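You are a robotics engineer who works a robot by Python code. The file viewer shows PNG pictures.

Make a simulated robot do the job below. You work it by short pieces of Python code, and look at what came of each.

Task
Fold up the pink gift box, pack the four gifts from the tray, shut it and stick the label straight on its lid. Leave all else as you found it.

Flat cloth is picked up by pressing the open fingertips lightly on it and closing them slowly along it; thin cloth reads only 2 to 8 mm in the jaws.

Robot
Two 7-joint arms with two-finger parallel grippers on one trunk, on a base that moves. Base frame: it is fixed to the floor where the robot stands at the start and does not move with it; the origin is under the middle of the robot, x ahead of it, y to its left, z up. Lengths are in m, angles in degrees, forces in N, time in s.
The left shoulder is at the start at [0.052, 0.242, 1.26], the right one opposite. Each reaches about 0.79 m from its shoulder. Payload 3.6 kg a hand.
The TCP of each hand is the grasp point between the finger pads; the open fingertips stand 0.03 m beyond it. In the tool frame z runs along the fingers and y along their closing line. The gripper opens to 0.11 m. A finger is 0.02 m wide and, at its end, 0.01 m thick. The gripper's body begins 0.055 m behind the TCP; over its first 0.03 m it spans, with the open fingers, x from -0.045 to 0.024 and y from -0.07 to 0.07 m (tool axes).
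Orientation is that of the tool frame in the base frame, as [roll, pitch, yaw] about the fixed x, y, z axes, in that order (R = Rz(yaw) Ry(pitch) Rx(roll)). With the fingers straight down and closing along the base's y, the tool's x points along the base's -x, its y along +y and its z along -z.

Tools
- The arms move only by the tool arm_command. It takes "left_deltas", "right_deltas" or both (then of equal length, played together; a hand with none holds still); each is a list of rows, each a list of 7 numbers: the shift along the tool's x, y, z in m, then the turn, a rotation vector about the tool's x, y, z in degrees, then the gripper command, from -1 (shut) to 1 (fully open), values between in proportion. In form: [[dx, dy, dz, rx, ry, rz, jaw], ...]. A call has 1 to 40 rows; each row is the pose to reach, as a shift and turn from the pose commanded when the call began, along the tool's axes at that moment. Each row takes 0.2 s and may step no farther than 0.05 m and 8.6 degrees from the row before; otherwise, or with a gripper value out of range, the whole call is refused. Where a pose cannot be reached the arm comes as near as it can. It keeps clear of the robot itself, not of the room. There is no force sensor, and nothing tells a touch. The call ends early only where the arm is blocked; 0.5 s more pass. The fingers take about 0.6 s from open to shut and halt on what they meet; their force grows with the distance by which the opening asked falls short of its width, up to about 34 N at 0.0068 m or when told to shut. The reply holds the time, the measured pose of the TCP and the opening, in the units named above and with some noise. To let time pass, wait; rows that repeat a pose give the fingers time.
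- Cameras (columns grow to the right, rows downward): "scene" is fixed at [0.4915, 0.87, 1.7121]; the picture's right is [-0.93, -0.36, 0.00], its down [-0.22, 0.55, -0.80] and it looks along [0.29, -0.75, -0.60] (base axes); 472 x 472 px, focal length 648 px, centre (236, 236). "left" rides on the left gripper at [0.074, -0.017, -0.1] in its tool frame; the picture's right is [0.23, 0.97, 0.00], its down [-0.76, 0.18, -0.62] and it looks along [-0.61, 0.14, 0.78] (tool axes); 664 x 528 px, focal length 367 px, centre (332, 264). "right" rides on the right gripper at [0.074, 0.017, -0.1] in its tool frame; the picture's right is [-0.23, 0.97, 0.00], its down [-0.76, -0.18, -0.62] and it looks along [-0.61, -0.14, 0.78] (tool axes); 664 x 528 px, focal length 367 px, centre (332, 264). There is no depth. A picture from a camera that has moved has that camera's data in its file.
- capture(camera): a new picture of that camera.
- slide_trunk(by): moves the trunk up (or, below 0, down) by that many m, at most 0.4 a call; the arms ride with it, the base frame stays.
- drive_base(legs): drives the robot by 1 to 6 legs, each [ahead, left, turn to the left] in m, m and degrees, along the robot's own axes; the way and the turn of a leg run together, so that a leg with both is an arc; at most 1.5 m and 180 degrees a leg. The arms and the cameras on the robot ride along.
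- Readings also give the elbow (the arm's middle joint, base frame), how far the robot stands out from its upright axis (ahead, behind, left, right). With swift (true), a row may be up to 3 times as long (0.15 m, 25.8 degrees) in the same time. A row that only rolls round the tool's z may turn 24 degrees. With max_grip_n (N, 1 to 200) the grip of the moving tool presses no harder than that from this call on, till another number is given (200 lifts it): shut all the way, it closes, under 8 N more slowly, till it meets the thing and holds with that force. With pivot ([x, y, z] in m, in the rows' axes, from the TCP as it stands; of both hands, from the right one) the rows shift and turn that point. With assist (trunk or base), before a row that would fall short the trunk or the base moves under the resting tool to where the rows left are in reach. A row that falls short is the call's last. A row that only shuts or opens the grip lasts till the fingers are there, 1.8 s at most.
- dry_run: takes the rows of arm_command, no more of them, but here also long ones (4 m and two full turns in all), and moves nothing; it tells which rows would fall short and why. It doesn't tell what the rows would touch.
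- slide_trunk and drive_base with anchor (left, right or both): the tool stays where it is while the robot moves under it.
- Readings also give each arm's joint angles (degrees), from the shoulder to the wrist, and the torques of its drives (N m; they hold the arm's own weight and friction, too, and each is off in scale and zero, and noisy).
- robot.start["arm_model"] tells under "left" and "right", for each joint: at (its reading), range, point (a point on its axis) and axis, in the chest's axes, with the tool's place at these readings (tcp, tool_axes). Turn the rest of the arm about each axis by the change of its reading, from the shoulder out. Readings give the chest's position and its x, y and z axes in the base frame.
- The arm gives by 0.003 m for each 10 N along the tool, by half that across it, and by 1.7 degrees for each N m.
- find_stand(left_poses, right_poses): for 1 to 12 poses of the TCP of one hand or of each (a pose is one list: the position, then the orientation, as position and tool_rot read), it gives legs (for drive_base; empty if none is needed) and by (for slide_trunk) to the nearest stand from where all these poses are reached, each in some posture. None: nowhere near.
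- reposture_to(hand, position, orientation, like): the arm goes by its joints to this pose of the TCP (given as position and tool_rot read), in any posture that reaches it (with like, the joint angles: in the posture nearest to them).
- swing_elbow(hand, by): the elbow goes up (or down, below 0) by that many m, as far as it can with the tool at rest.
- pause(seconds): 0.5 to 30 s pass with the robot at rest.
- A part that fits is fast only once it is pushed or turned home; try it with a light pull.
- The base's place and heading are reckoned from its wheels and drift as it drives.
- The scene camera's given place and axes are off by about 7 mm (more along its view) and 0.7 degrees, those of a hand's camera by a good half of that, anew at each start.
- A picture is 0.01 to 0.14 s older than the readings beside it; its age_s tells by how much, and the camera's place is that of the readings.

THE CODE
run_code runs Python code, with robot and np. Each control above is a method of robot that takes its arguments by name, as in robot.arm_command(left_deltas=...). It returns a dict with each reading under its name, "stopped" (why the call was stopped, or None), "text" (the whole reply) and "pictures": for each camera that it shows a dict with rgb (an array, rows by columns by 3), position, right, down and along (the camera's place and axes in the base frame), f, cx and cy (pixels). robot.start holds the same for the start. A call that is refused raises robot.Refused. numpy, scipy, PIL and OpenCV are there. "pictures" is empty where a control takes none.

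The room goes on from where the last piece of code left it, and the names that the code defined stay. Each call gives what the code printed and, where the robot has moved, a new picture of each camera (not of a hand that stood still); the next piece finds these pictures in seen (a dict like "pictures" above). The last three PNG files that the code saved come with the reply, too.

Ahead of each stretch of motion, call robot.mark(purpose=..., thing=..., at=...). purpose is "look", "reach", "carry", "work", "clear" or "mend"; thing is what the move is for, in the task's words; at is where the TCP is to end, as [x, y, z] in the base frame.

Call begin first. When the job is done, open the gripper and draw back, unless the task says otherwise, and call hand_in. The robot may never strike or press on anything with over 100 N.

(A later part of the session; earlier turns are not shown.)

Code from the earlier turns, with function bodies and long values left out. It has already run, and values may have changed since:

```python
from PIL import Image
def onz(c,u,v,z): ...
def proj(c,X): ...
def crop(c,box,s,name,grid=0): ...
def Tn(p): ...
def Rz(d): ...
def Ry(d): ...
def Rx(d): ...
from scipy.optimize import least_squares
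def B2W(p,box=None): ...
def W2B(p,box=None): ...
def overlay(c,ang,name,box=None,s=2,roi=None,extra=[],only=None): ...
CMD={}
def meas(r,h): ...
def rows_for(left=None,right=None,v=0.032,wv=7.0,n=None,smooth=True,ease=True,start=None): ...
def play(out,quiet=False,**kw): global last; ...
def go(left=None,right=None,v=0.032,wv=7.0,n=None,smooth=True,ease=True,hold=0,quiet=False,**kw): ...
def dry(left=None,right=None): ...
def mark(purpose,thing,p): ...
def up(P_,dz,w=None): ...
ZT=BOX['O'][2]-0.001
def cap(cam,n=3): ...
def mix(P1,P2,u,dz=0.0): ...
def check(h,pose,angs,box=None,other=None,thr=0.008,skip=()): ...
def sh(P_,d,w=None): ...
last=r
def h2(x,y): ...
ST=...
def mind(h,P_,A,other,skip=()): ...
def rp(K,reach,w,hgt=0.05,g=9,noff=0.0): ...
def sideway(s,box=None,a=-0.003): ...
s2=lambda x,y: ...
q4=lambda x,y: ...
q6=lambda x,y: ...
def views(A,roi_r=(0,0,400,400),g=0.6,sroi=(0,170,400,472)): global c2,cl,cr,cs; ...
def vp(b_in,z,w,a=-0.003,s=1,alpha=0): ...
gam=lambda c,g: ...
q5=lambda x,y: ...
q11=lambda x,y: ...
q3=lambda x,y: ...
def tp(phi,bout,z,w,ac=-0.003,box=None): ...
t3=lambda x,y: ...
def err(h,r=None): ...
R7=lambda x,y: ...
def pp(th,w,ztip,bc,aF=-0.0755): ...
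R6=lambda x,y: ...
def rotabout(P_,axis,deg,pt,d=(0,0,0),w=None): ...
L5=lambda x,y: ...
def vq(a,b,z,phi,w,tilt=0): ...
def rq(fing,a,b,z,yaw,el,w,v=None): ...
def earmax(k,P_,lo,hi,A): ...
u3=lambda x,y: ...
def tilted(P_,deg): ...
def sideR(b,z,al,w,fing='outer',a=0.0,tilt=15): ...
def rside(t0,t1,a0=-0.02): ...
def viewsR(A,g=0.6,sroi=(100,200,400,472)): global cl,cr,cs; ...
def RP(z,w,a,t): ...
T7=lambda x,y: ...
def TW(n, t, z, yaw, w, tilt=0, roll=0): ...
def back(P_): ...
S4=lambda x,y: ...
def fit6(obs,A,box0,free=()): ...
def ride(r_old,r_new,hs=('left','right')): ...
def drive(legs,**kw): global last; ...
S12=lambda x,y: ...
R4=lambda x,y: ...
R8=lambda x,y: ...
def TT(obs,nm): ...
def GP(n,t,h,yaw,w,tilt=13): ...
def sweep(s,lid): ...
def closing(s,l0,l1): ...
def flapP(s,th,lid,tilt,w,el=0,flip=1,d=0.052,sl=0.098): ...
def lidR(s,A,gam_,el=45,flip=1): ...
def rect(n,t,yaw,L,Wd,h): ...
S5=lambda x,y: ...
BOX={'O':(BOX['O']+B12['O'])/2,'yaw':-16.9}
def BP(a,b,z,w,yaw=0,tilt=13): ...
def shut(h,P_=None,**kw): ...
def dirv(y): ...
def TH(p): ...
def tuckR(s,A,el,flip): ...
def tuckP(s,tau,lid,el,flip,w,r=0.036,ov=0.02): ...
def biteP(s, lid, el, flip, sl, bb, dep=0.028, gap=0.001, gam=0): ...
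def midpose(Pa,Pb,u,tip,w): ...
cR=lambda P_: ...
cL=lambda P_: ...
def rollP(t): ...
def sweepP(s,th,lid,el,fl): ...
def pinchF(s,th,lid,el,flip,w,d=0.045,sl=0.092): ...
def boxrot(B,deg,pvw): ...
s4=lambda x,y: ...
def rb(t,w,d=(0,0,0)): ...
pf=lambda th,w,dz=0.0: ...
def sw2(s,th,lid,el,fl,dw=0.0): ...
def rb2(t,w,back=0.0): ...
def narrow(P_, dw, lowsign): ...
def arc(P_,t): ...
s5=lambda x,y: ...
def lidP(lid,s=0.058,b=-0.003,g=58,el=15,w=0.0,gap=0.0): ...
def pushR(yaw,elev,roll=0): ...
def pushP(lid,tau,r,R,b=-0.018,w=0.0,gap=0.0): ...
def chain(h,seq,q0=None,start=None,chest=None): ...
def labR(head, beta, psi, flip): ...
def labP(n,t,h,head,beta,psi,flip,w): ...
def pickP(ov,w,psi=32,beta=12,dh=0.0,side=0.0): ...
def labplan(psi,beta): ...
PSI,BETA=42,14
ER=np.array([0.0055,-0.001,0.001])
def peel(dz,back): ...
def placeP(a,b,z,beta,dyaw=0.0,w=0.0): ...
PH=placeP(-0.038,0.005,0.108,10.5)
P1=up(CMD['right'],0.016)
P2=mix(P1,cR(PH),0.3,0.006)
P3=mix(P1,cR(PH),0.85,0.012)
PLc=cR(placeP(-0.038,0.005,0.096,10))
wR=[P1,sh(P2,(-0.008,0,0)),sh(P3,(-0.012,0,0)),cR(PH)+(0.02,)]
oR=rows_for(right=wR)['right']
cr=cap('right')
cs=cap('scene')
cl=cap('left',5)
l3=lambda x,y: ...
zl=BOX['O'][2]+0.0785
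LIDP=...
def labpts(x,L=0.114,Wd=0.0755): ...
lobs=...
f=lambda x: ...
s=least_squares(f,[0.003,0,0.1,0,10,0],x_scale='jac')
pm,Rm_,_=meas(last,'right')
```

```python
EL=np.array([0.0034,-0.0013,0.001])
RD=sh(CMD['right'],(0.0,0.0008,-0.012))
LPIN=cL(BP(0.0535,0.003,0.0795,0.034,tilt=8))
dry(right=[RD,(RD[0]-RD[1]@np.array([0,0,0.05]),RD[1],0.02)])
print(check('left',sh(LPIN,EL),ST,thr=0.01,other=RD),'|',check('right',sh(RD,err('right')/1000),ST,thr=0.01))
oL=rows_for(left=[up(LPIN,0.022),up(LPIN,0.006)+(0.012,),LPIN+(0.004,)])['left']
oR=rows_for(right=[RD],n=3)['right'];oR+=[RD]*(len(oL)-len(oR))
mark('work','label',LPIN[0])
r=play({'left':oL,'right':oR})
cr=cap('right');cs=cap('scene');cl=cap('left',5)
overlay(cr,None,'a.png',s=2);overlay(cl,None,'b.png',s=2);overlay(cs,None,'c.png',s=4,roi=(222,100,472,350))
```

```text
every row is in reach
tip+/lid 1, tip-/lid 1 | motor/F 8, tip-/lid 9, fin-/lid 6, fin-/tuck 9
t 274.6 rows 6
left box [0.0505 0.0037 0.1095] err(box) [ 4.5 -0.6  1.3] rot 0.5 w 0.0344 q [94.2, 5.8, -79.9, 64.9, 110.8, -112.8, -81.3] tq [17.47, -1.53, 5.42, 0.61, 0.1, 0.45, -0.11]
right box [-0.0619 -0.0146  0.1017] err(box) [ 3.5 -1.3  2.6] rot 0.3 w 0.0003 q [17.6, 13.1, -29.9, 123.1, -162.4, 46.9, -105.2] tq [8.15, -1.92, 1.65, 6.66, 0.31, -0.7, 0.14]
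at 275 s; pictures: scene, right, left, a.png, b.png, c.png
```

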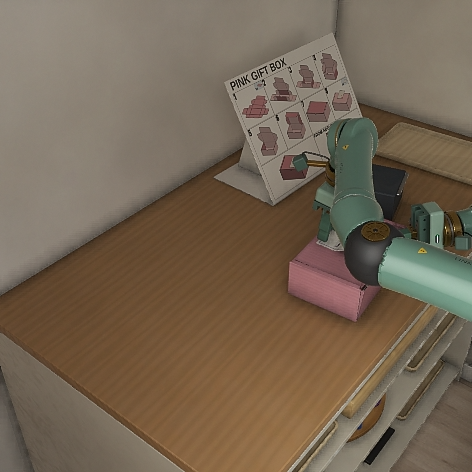

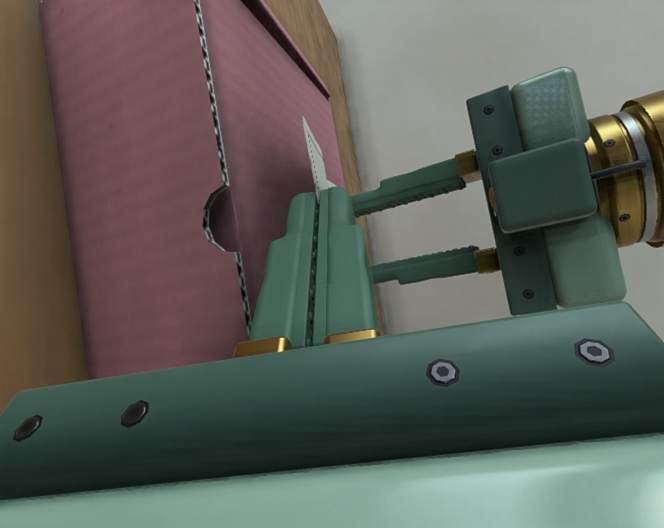

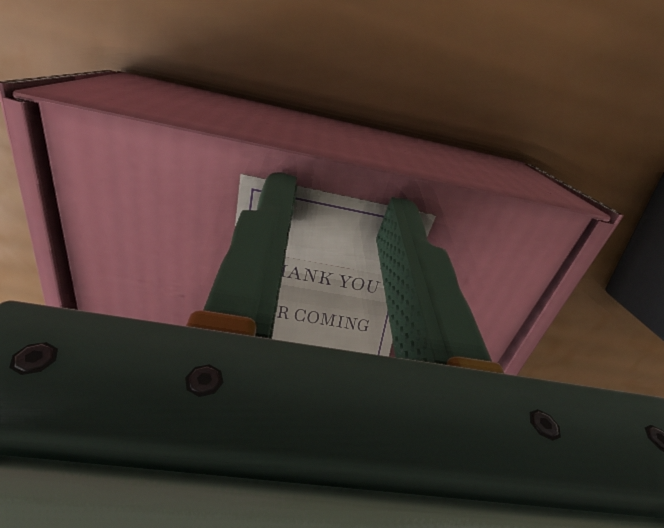

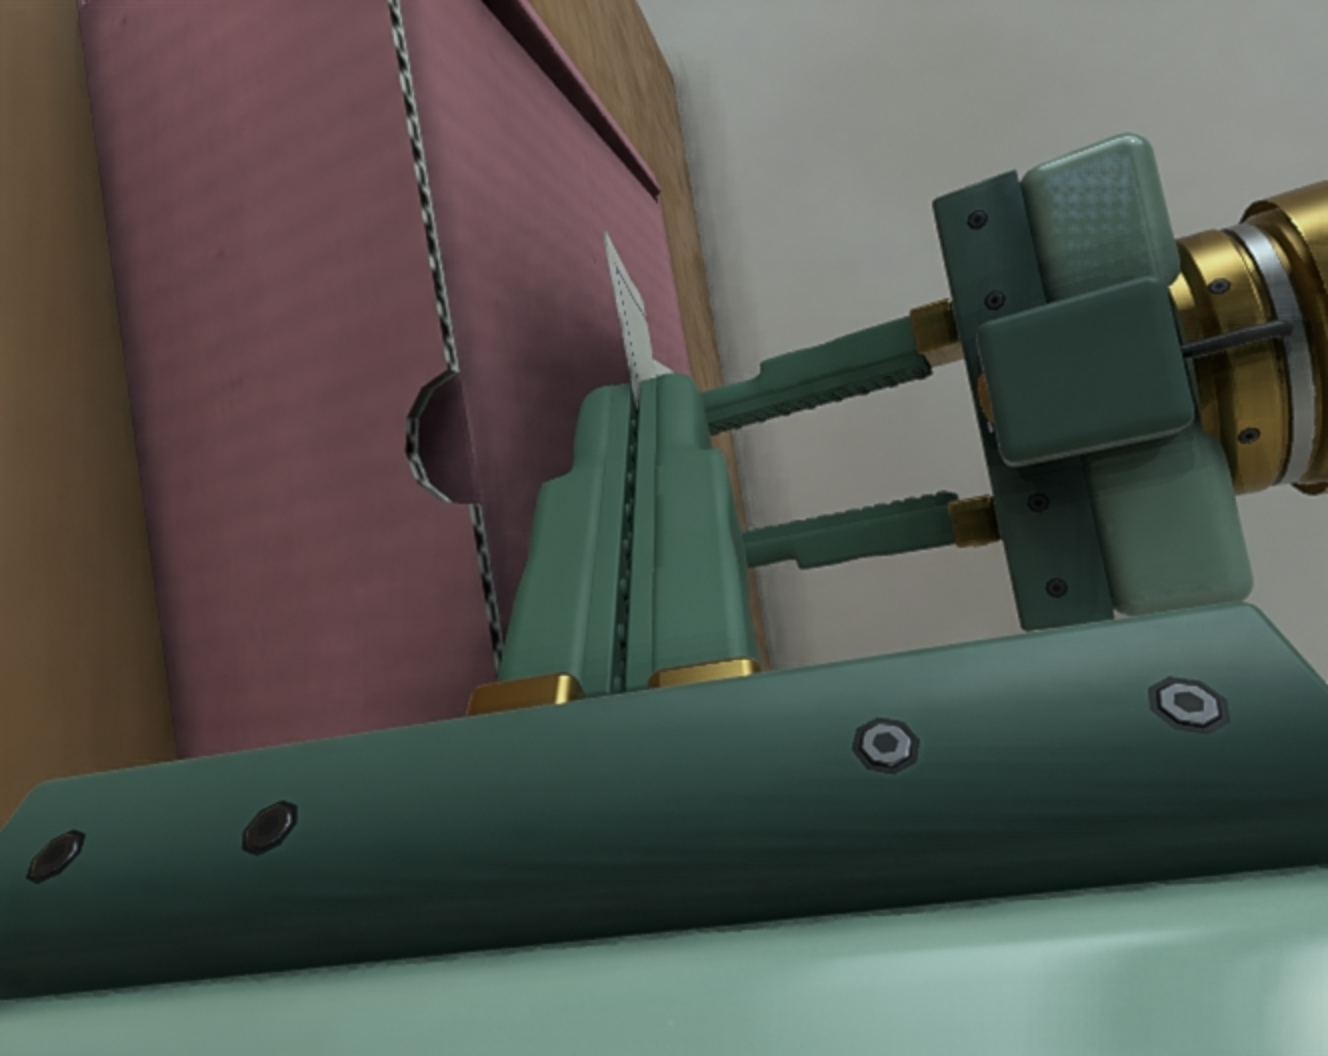

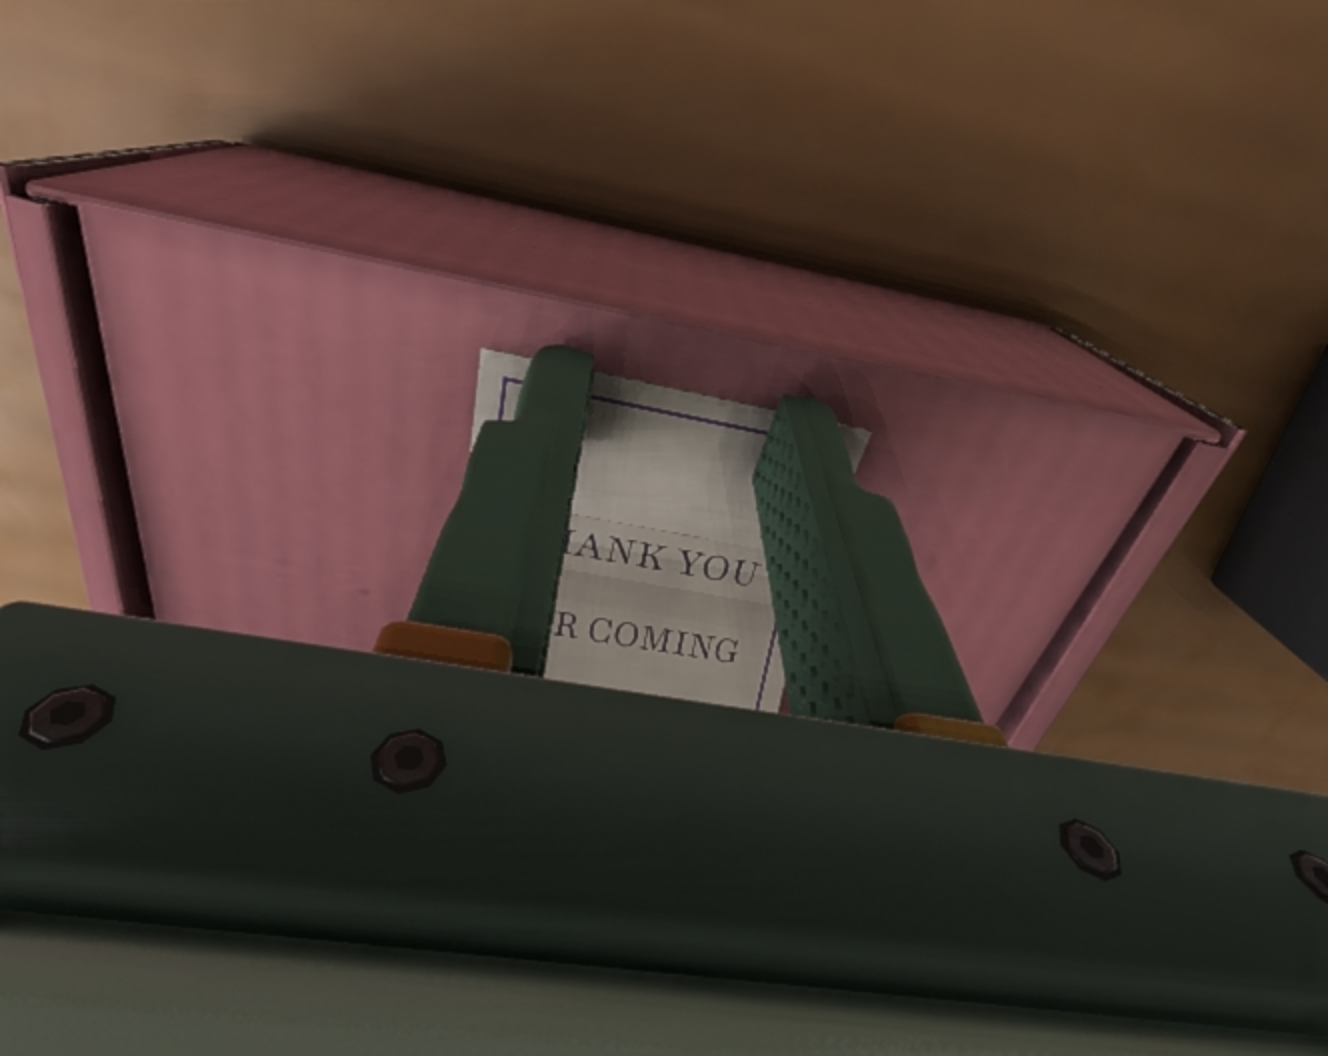

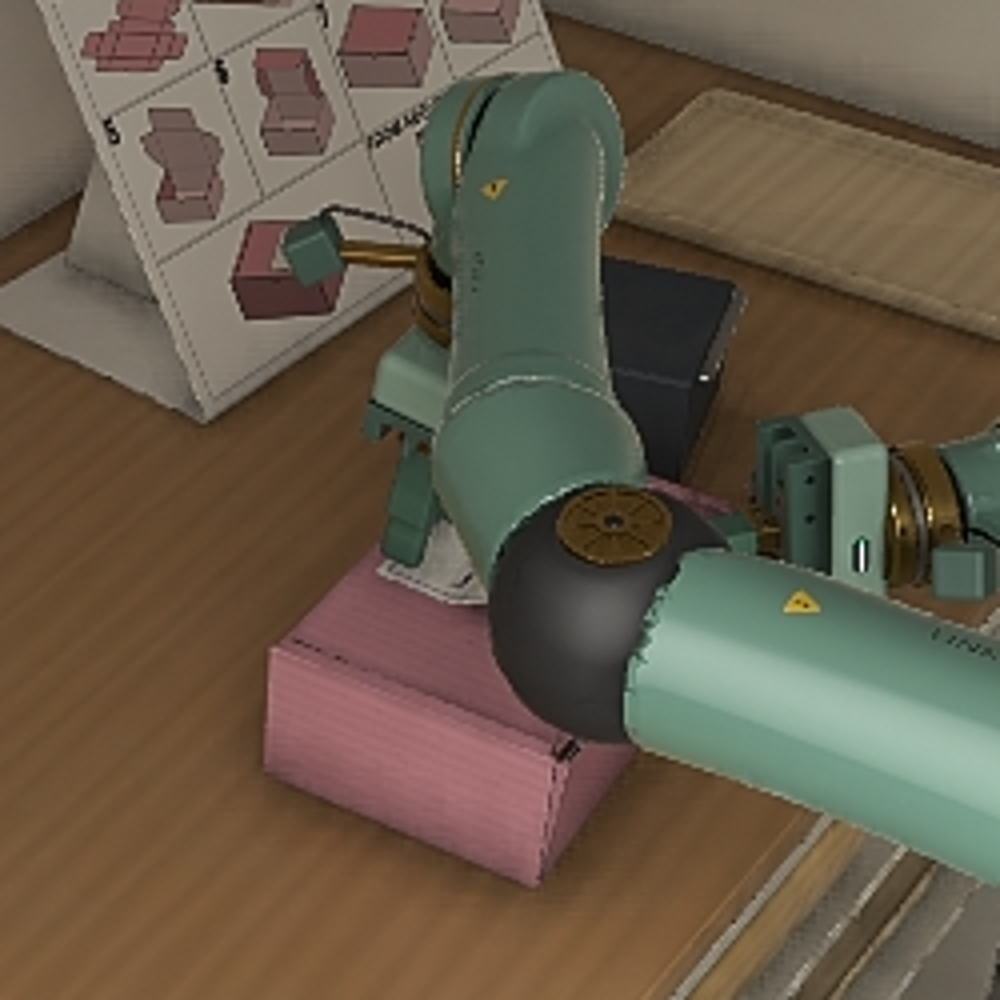

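```python
cl=cap('left');cr=cap('right');cs=cap('scene')
Image.fromarray(cl['rgb']).resize((1328,1056),Image.BICUBIC).save('l.png')
Image.fromarray(cr['rgb']).resize((1328,1056),Image.BICUBIC).save('r.png')
Image.fromarray(cs['rgb']).resize((1180,1180),Image.BICUBIC).save('s.png')
print(last['text'])
print(BOX,TH(np.array([0.68,-0.15,0.97])))
```

```text
time_s: 274.6
left_position: [0.6905, -0.1565, 0.9714]
left_tool_rot: [179.7, -8.0, -12.6]
left_opening: 0.0344
left_joint angles: [94.2, 5.8, -79.9, 64.9, 110.8, -112.8, -81.3]
left_joint torques: [17.47, -1.53, 5.42, 0.61, 0.1, 0.45, -0.11]
left_elbow: [0.563, 0.1201, 1.1347]
right_position: [0.5769, -0.149, 0.9636]
right_tool_rot: [97.6, -7.0, 118.7]
right_opening: 0.0003
right_joint angles: [17.6, 13.1, -29.9, 123.1, -162.4, 46.9, -105.2]
right_joint torques: [8.15, -1.92, 1.65, 6.66, 0.31, -0.7, 0.14]
right_elbow: [0.1705, -0.332, 0.8568]
left joints allow a turn about the tool's z of: [90.0, -280.0]
right joints allow a turn about the tool's z of: [50.0, -70.0]
trunk travel left (down, up): [-0.275, 0.488]
robot x, y, heading: [0.1146, -0.0037, -16.5]
stands out: [0.679, 0.302, 0.316, 0.365]
chest position: [0.1747, -0.0205, 1.1626]
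chest axes: [[0.9436, -0.2839, -0.1706], [0.2881, 0.9576, 0.0], [0.1633, -0.0492, 0.9853]]
{'O': array([ 0.6405, -0.1488,  0.8619]), 'yaw': np.float64(-13.019972582558982)} [0.6941 0.0554 0.1091]
at 275 s; pictures: l.png, r.png, s.png
```

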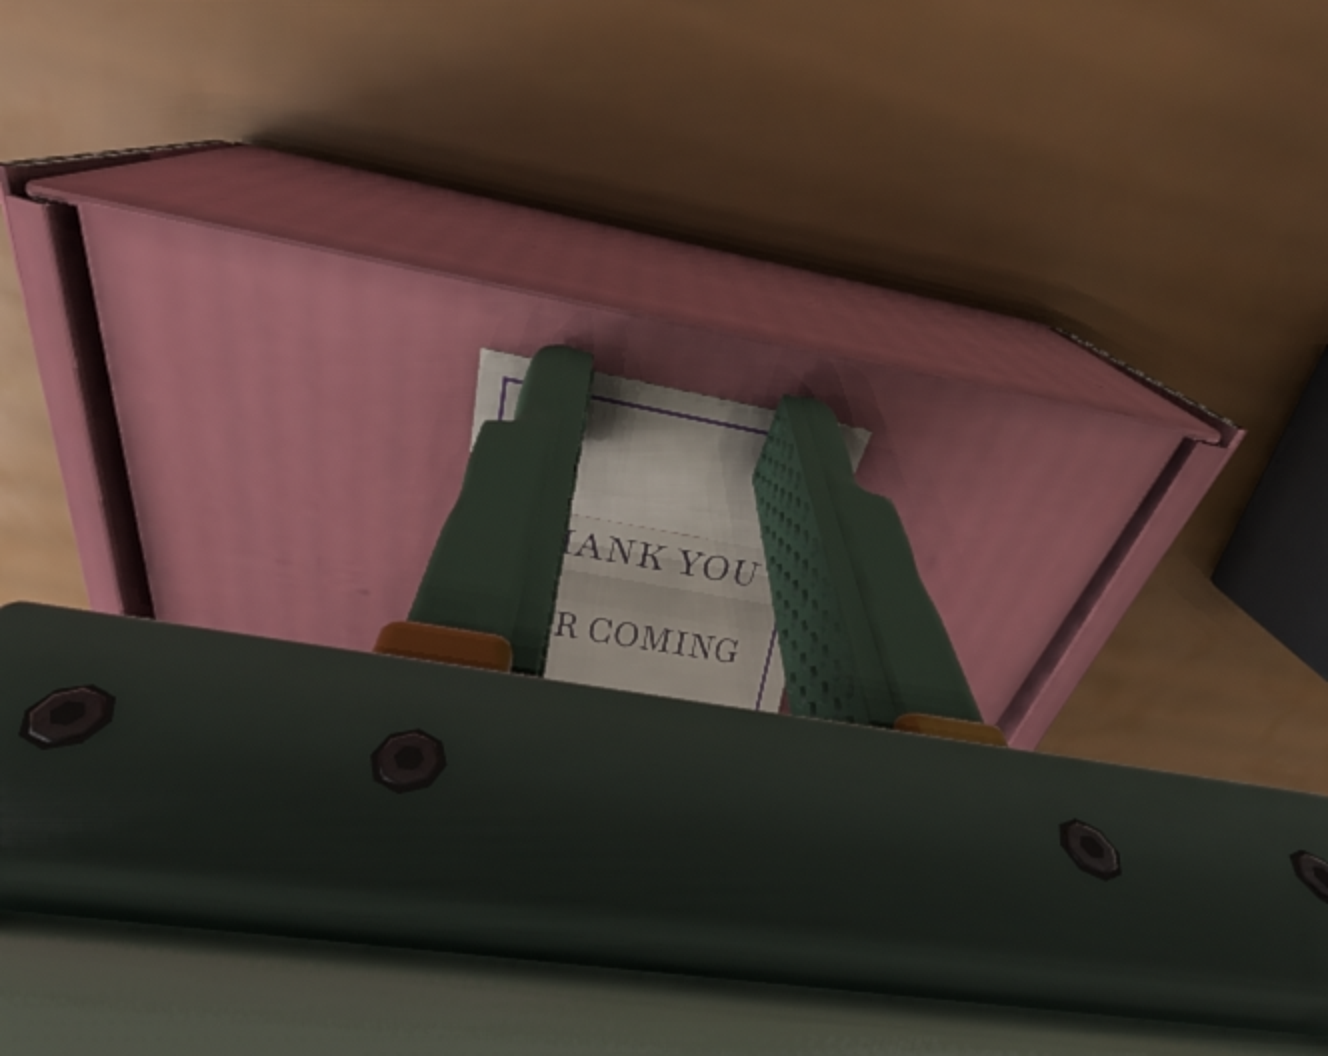

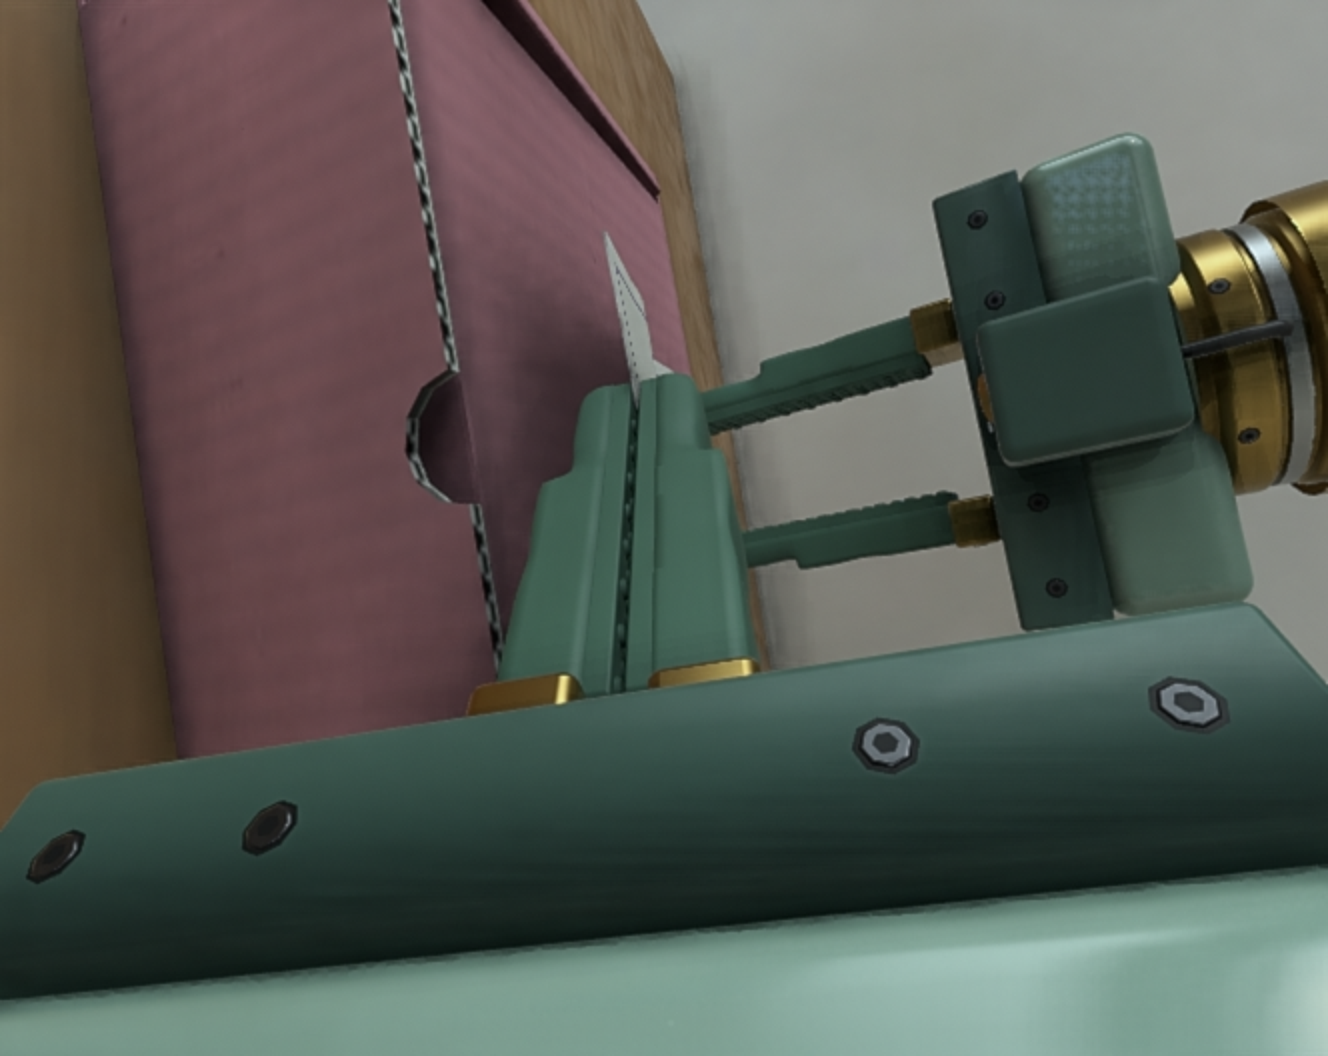

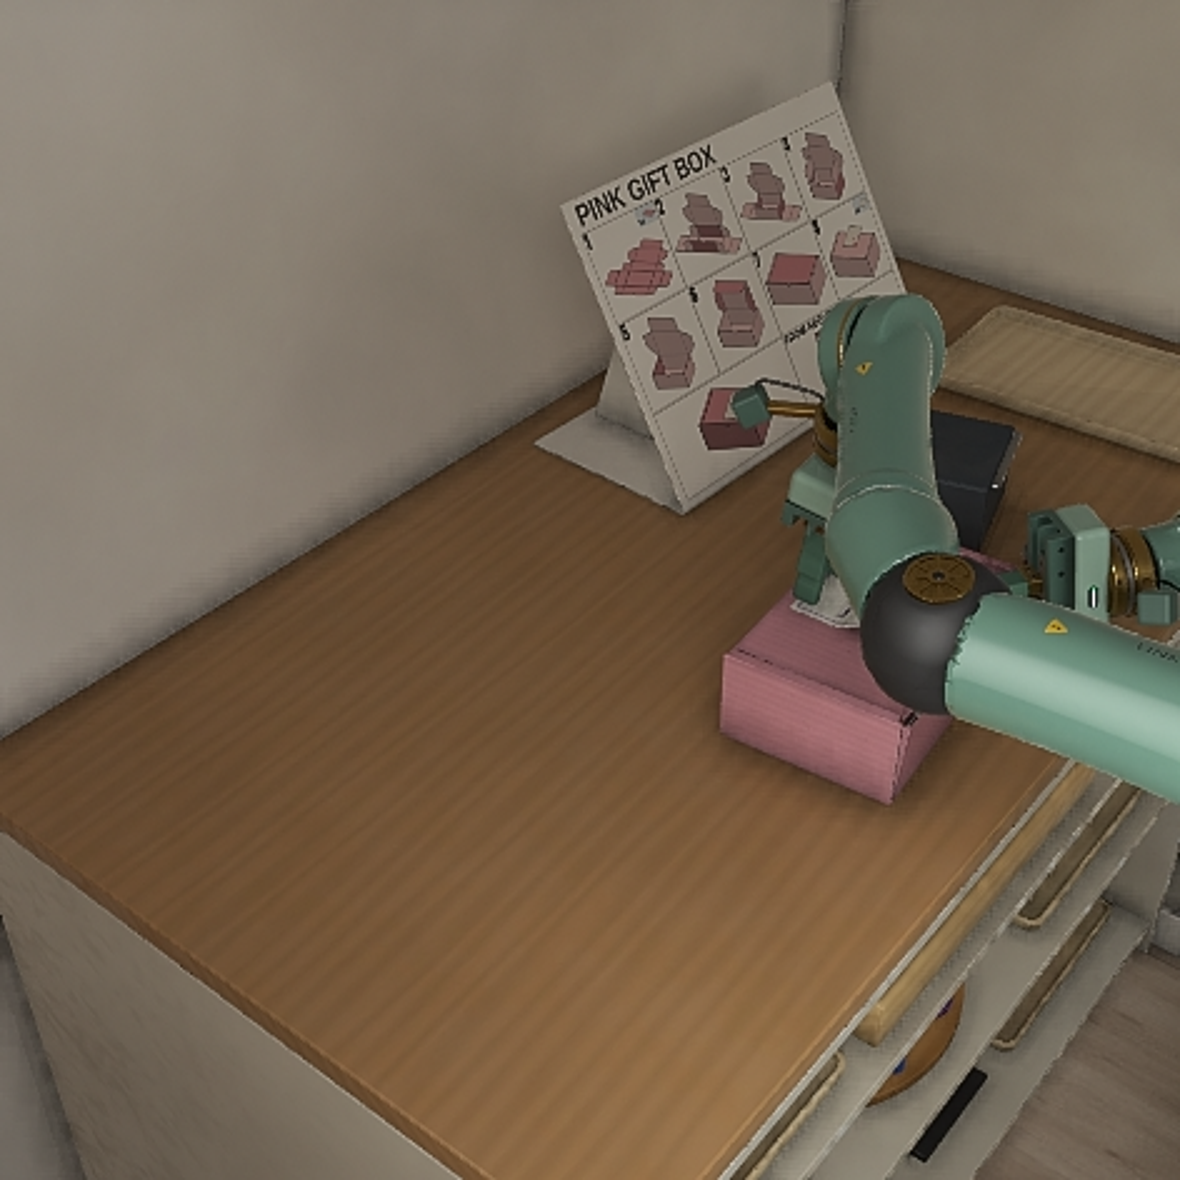

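```python
LP2=cL(BP(0.0525,0.003,0.076,0.034,tilt=8))
mark('work','label',LP2[0])
r=go(left=[LP2],n=2)
print(err('left'),err('right'));print(r['left_joint torques'])
```

```text
t 275.2 rows 2
left box [0.0501 0.0037 0.1093] err(box) [ 5.2 -0.6  4.6] rot 0.5 w 0.0342 q [94.1, 6.0, -79.9, 65.3, 110.4, -112.7, -81.1] tq [10.66, -1.17, 2.8, 1.25, 1.04, 0.68, -0.05]
right box [-0.062  -0.0146  0.1017] err(box) [ 3.4 -1.4  2.6] rot 0.3 w 0.0003 q [17.6, 13.1, -29.9, 123.1, -162.4, 46.9, -105.3] tq [8.42, -1.88, 1.44, 6.61, 0.35, -0.76, 0.13]
[ 5.2107 -0.5524  4.615 ] [ 3.4047 -1.3167  2.6603]
[10.66, -1.17, 2.8, 1.25, 1.04, 0.68, -0.05]
at 275 s; pictures: scene
```

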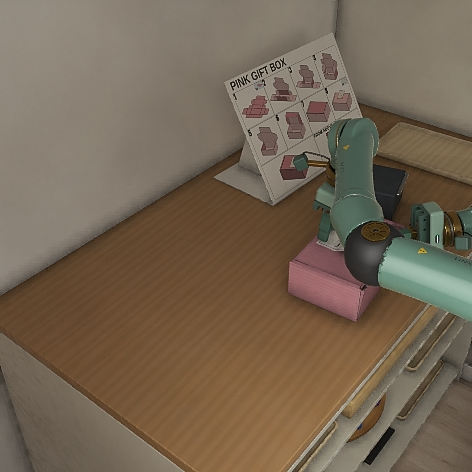

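```python
R0=CMD['right']
RO=up(R0,0.005,w=0.016)
mark('clear','label',RO[0]-0.06*RO[1][:,2])
r=go(right=[RO],n=3)
cl=cap('left');cr=cap('right')
Image.fromarray(cl['rgb']).resize((1328,1056),Image.BICUBIC).save('l.png')
Image.fromarray(cr['rgb']).resize((1328,1056),Image.BICUBIC).save('r.png')
```

```text
t 276.3 rows 3
left box [0.0499 0.0037 0.1093] err(box) [ 5.  -0.6  4.6] rot 0.6 w 0.0341 q [94.1, 6.0, -79.9, 65.4, 110.4, -112.7, -81.0] tq [11.79, -1.25, 3.04, 1.37, 0.92, 0.49, -0.1]
right box [-0.0605 -0.0138  0.1068] err(box) [ 4.9 -0.6  2.7] rot 0.3 w 0.0162 q [18.2, 13.0, -29.8, 123.7, -163.1, 48.2, -104.9] tq [8.38, -1.81, 1.75, 5.92, 0.16, -0.73, 0.12]
at 276 s; pictures: scene, right, l.png, r.png
```

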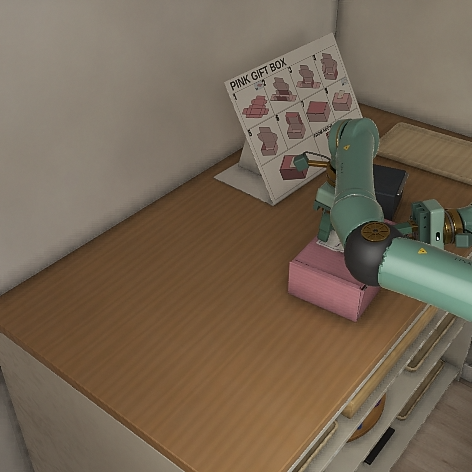

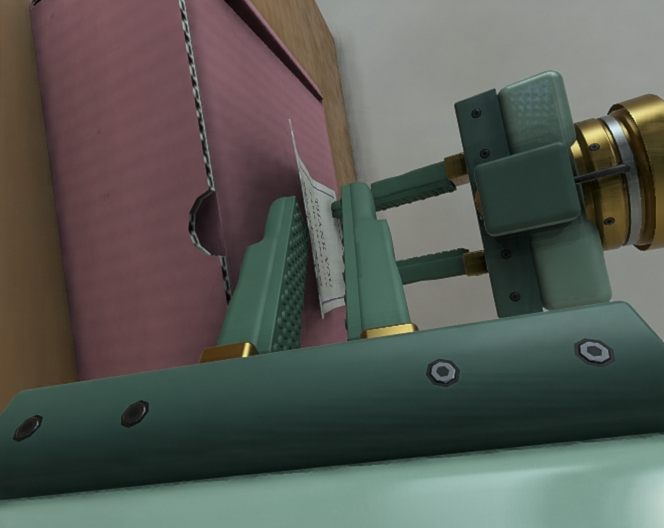

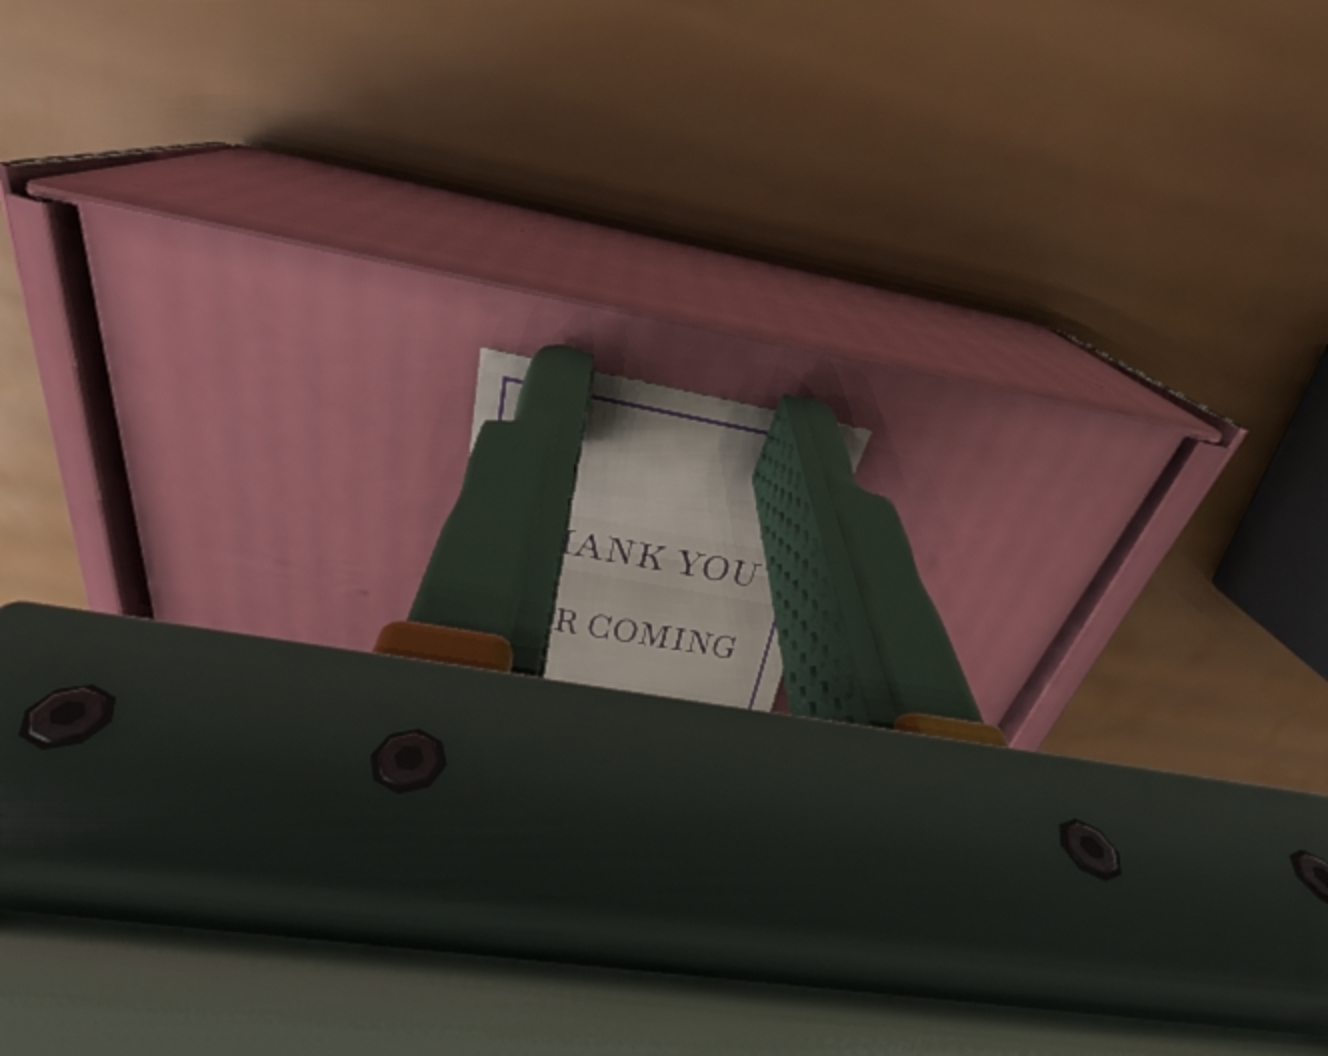

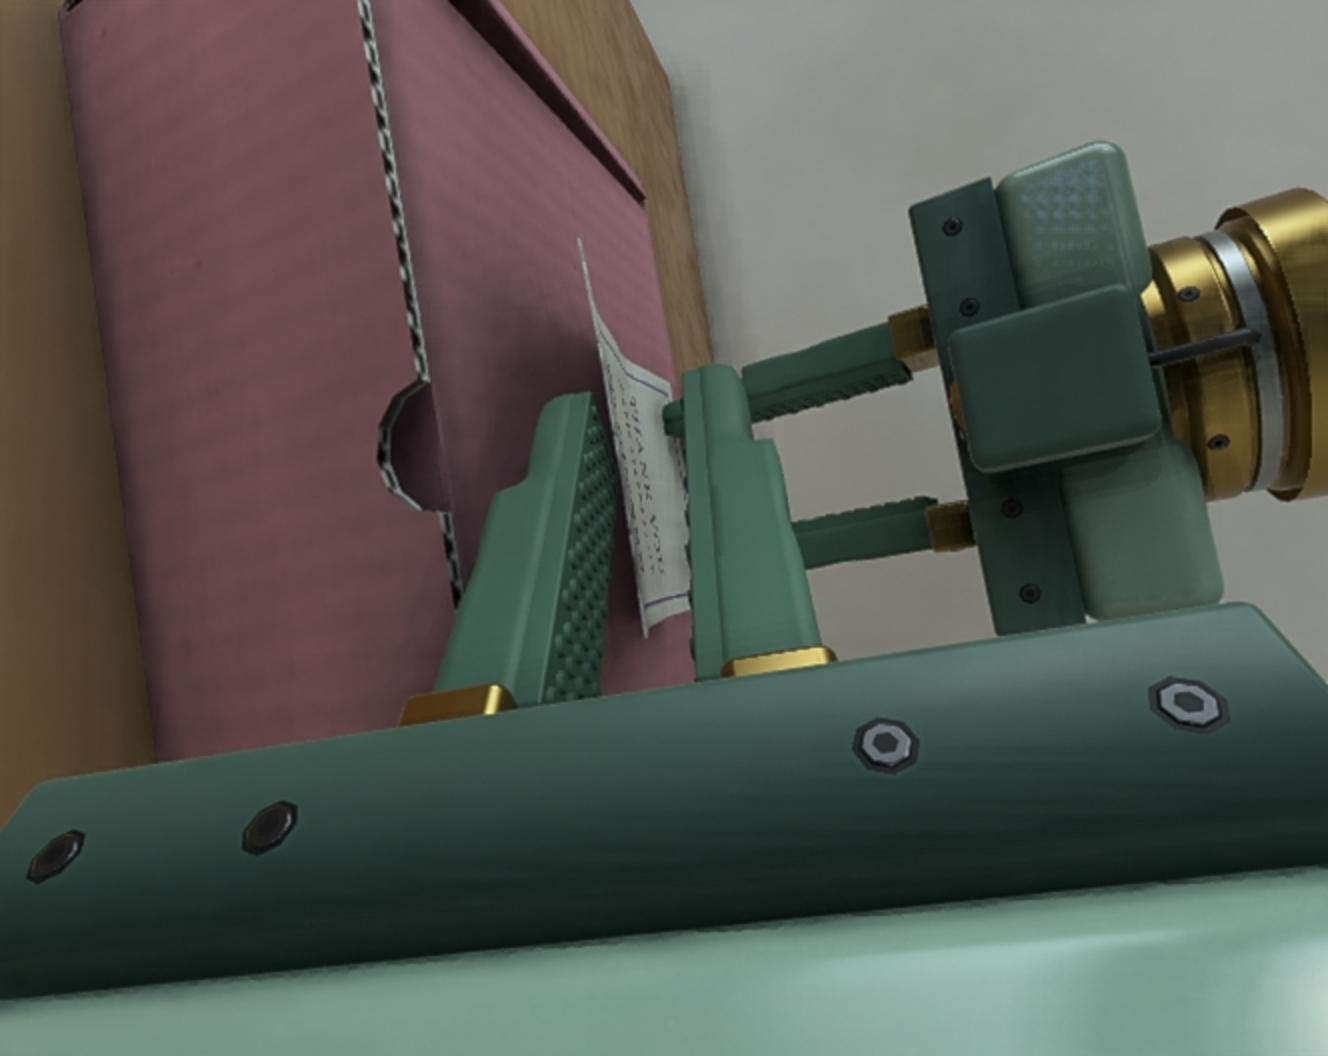

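```python
R0=CMD['right'];z=R0[1][:,2]
RA=(R0[0]-0.045*z,R0[1],0.018)
for d,dz,db in [(0.10,0.02,0.0),(0.12,0.02,-0.02),(0.12,0.04,-0.04),(0.10,0.03,-0.06)]:
    RB=sh((R0[0]-d*z,R0[1],0.11),(0,db,dz))
    print(d,dz,db,TH(RB[0]),W2B(RB[0]))
    dry(right=[RA,RB])
    print('chk',check('right',RB,ST,other=BP(-0.048,0.003,0.079,0.034,tilt=8)))
```

```text
0.1 0.02 0.0 [ 0.5234 -0.0446  0.1386] [-0.1385 -0.0802  0.1376]
every row is in reach
chk OTHER body 9
0.12 0.02 -0.02 [ 0.5112 -0.0789  0.1413] [-0.1531 -0.1136  0.1403]
right hand would fall short: row 2 (row 2: joint 4 at its end (1 is at the shoulder); short by 0.017 m and 0.0 degrees; the last pose is in reach with the trunk moved by 0.05 m; with assist the robot looks for a place from which the rows are in reach)
chk OTHER body 40
0.12 0.04 -0.04 [ 0.5125 -0.0989  0.1613] [-0.1531 -0.1336  0.1603]
right hand would fall short: row 2 (row 2: joint 4 at its end (1 is at the shoulder); short by 0.036 m and 0.0 degrees; the last pose is in reach with the trunk moved by 0.05 m; with assist the robot looks for a place from which the rows are in reach)
chk 
0.1 0.03 -0.06 [ 0.5276 -0.1045  0.1486] [-0.1385 -0.1402  0.1476]
every row is in reach
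chk
at 276 s; pictures: scene
```

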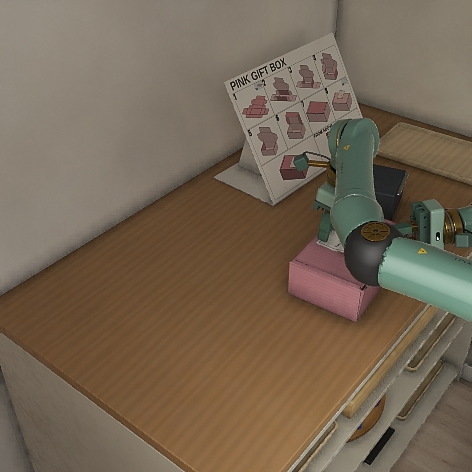

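```python
RA=(R0[0]-0.045*z,R0[1],0.017)
RA2=sh((R0[0]-0.072*z,R0[1],0.03),(0,-0.015,0.01))
RB=sh((R0[0]-0.09*z,R0[1],0.11),(0,-0.08,0.04))
out=rows_for(right=[RA,RA2,RB],v=0.022)
t=dry(right=out['right'])
for k in out['right']: print(W2B(k[0]).round(3),round(k[2],3),check('right',k,ST,thr=0.004))
if 'every row' in t:
    mark('clear','label',RB[0]);r=play(out)
    cl=cap('left');cr=cap('right')
    Image.fromarray(cl['rgb']).resize((1328,1056),Image.BICUBIC).save('l.png')
    Image.fromarray(cr['rgb']).resize((1328,1056),Image.BICUBIC).save('r.png')
```

```text
every row is in reach
[-0.075 -0.02   0.105] 0.016 fin-/F 3, fin-/lid 3, fin-/tuck 3
[-0.091 -0.035  0.108] 0.017 
[-0.104 -0.05   0.112] 0.02 
[-0.114 -0.067  0.12 ] 0.027 
[-0.121 -0.085  0.128] 0.04 
[-0.126 -0.104  0.135] 0.06 
[-0.13  -0.123  0.143] 0.08 
[-0.131 -0.143  0.152] 0.1 
[-0.131 -0.153  0.156] 0.11 
t 279.1 rows 9
left box [0.0499 0.0037 0.1093] err(box) [ 5.  -0.6  4.6] rot 0.6 w 0.0341 q [94.2, 6.0, -79.9, 65.5, 110.4, -112.7, -81.0] tq [12.17, -1.35, 3.02, 1.19, 1.06, 0.44, -0.09]
right box [-0.1261 -0.1533  0.1599] err(box) [5.  0.1 3.6] rot 0.3 w 0.1100 q [5.4, 39.3, -6.4, 142.3, -136.0, 45.7, -102.8] tq [6.04, 4.68, 3.3, 4.23, 0.21, -0.77, 0.08]
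at 279 s; pictures: scene, right, l.png, r.png
```

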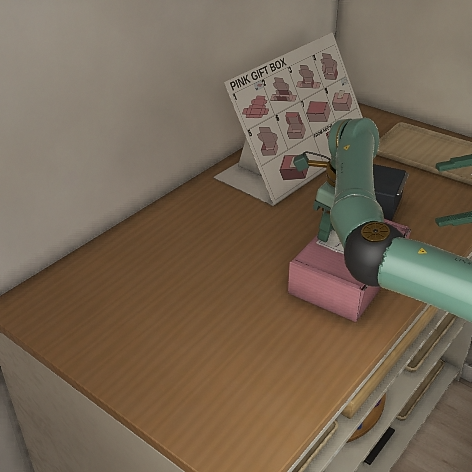

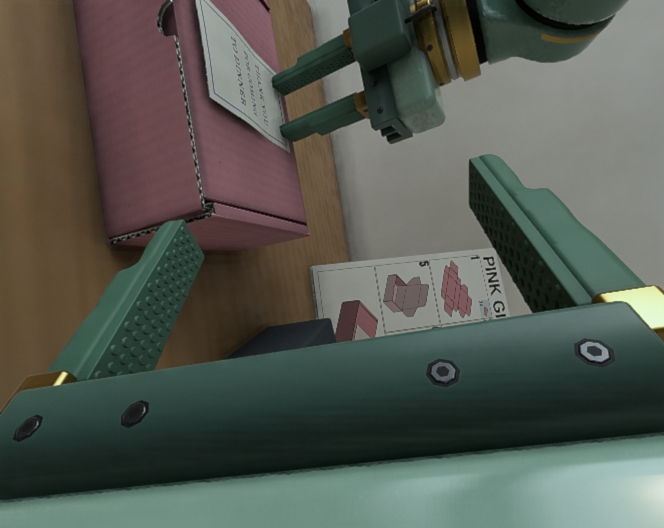

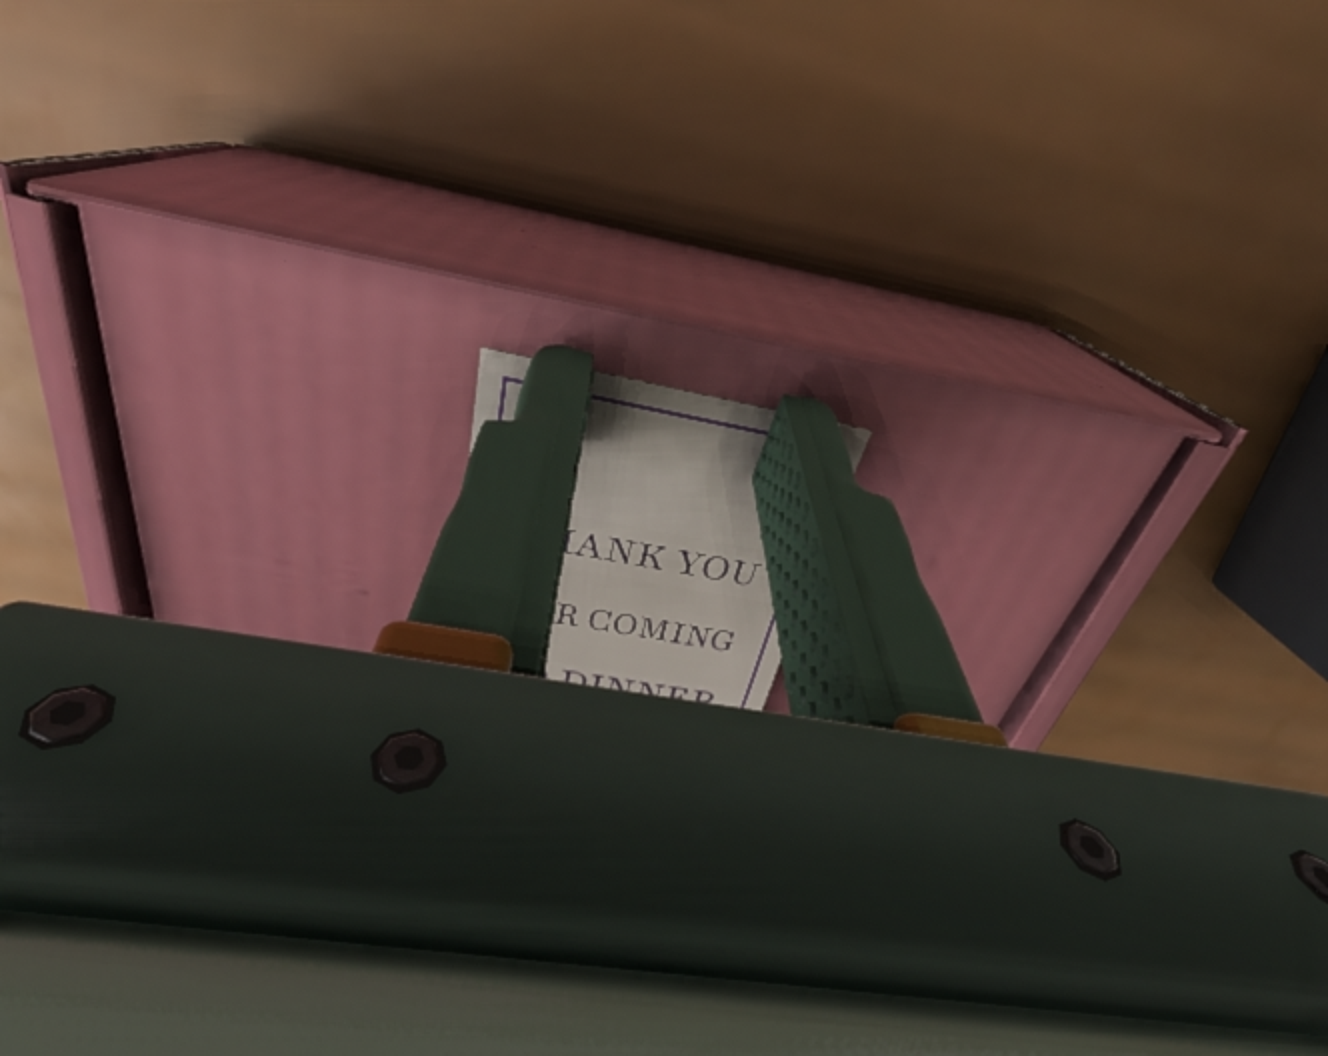

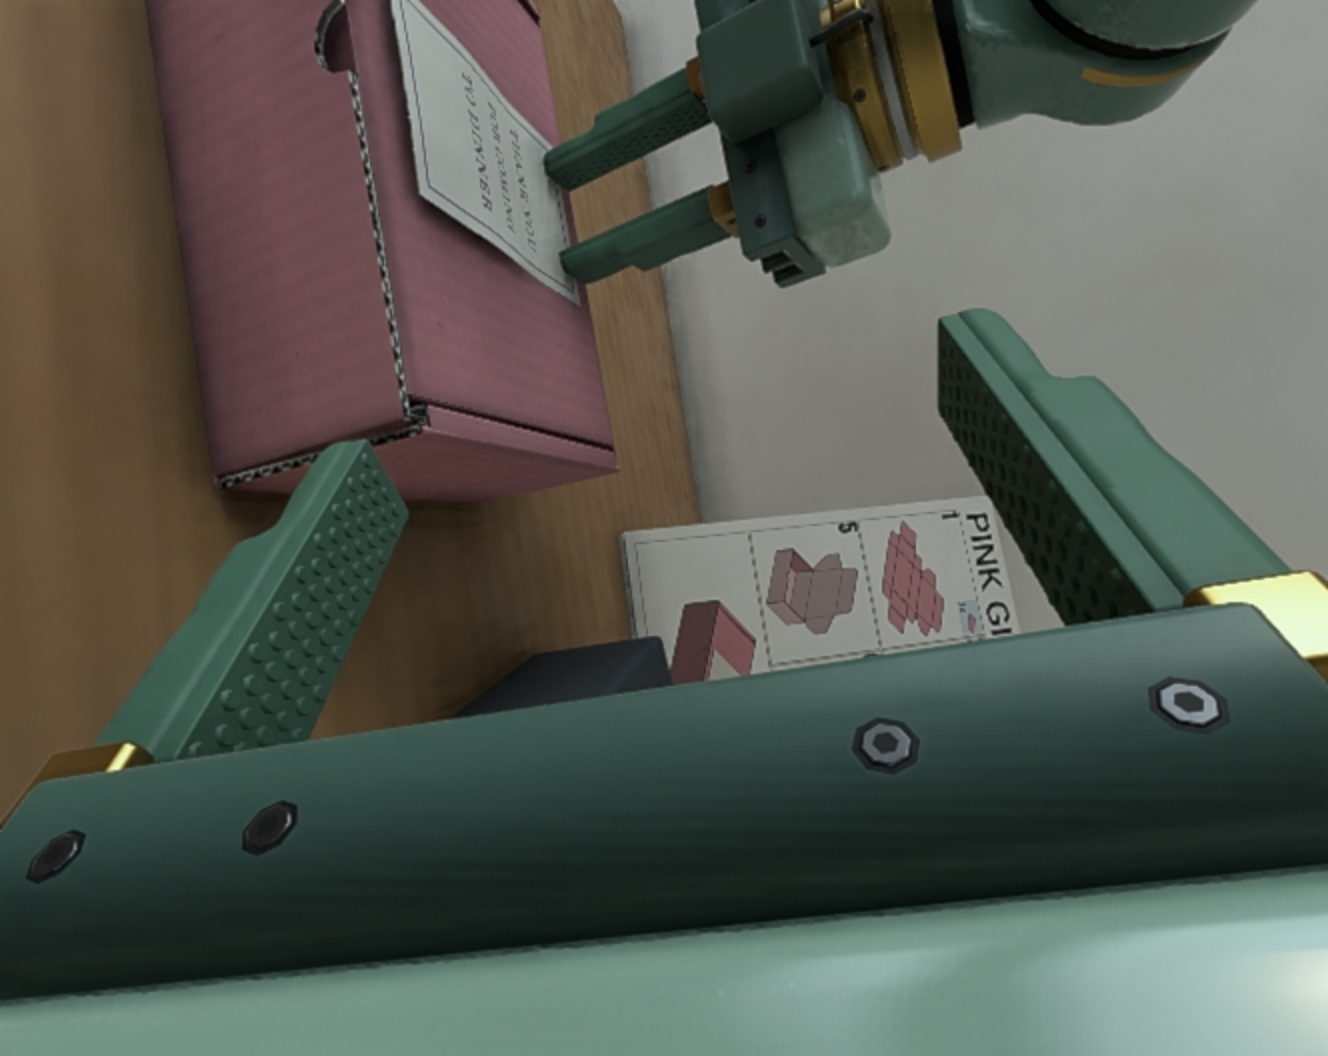

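```python
cr=cap('right',5)
crop(cr,(150,0,350,200),6,'r.png')
# measure label's right edge assuming b=const
for uv in [(209.5,97),(290,151.5),(245,121),(196,0)]:
    d=cr['along']+cr['right']*(uv[0]-cr['cx'])/cr['f']+cr['down']*(uv[1]-cr['cy'])/cr['f']
    o=W2B(cr['position']);dd=d@Rz(BOX['yaw'])
    s=(-0.035-o[1])/dd[1];s2=(0.0795-o[2])/dd[2]
    print(uv,(o+s*dd).round(4),(o+s2*dd).round(4))
```

```text
(209.5, 97) [-0.0526 -0.035   0.0772] [-0.0561 -0.0374  0.0795]
(290, 151.5) [ 0.0582 -0.035   0.0787] [ 0.0562 -0.0359  0.0795]
(245, 121) [-0.0138 -0.035   0.0778] [-0.017  -0.0369  0.0795]
(196, 0) [-0.1139 -0.035   0.1182] [-0.0545  0.027   0.0795]
at 279 s; pictures: r.png
```

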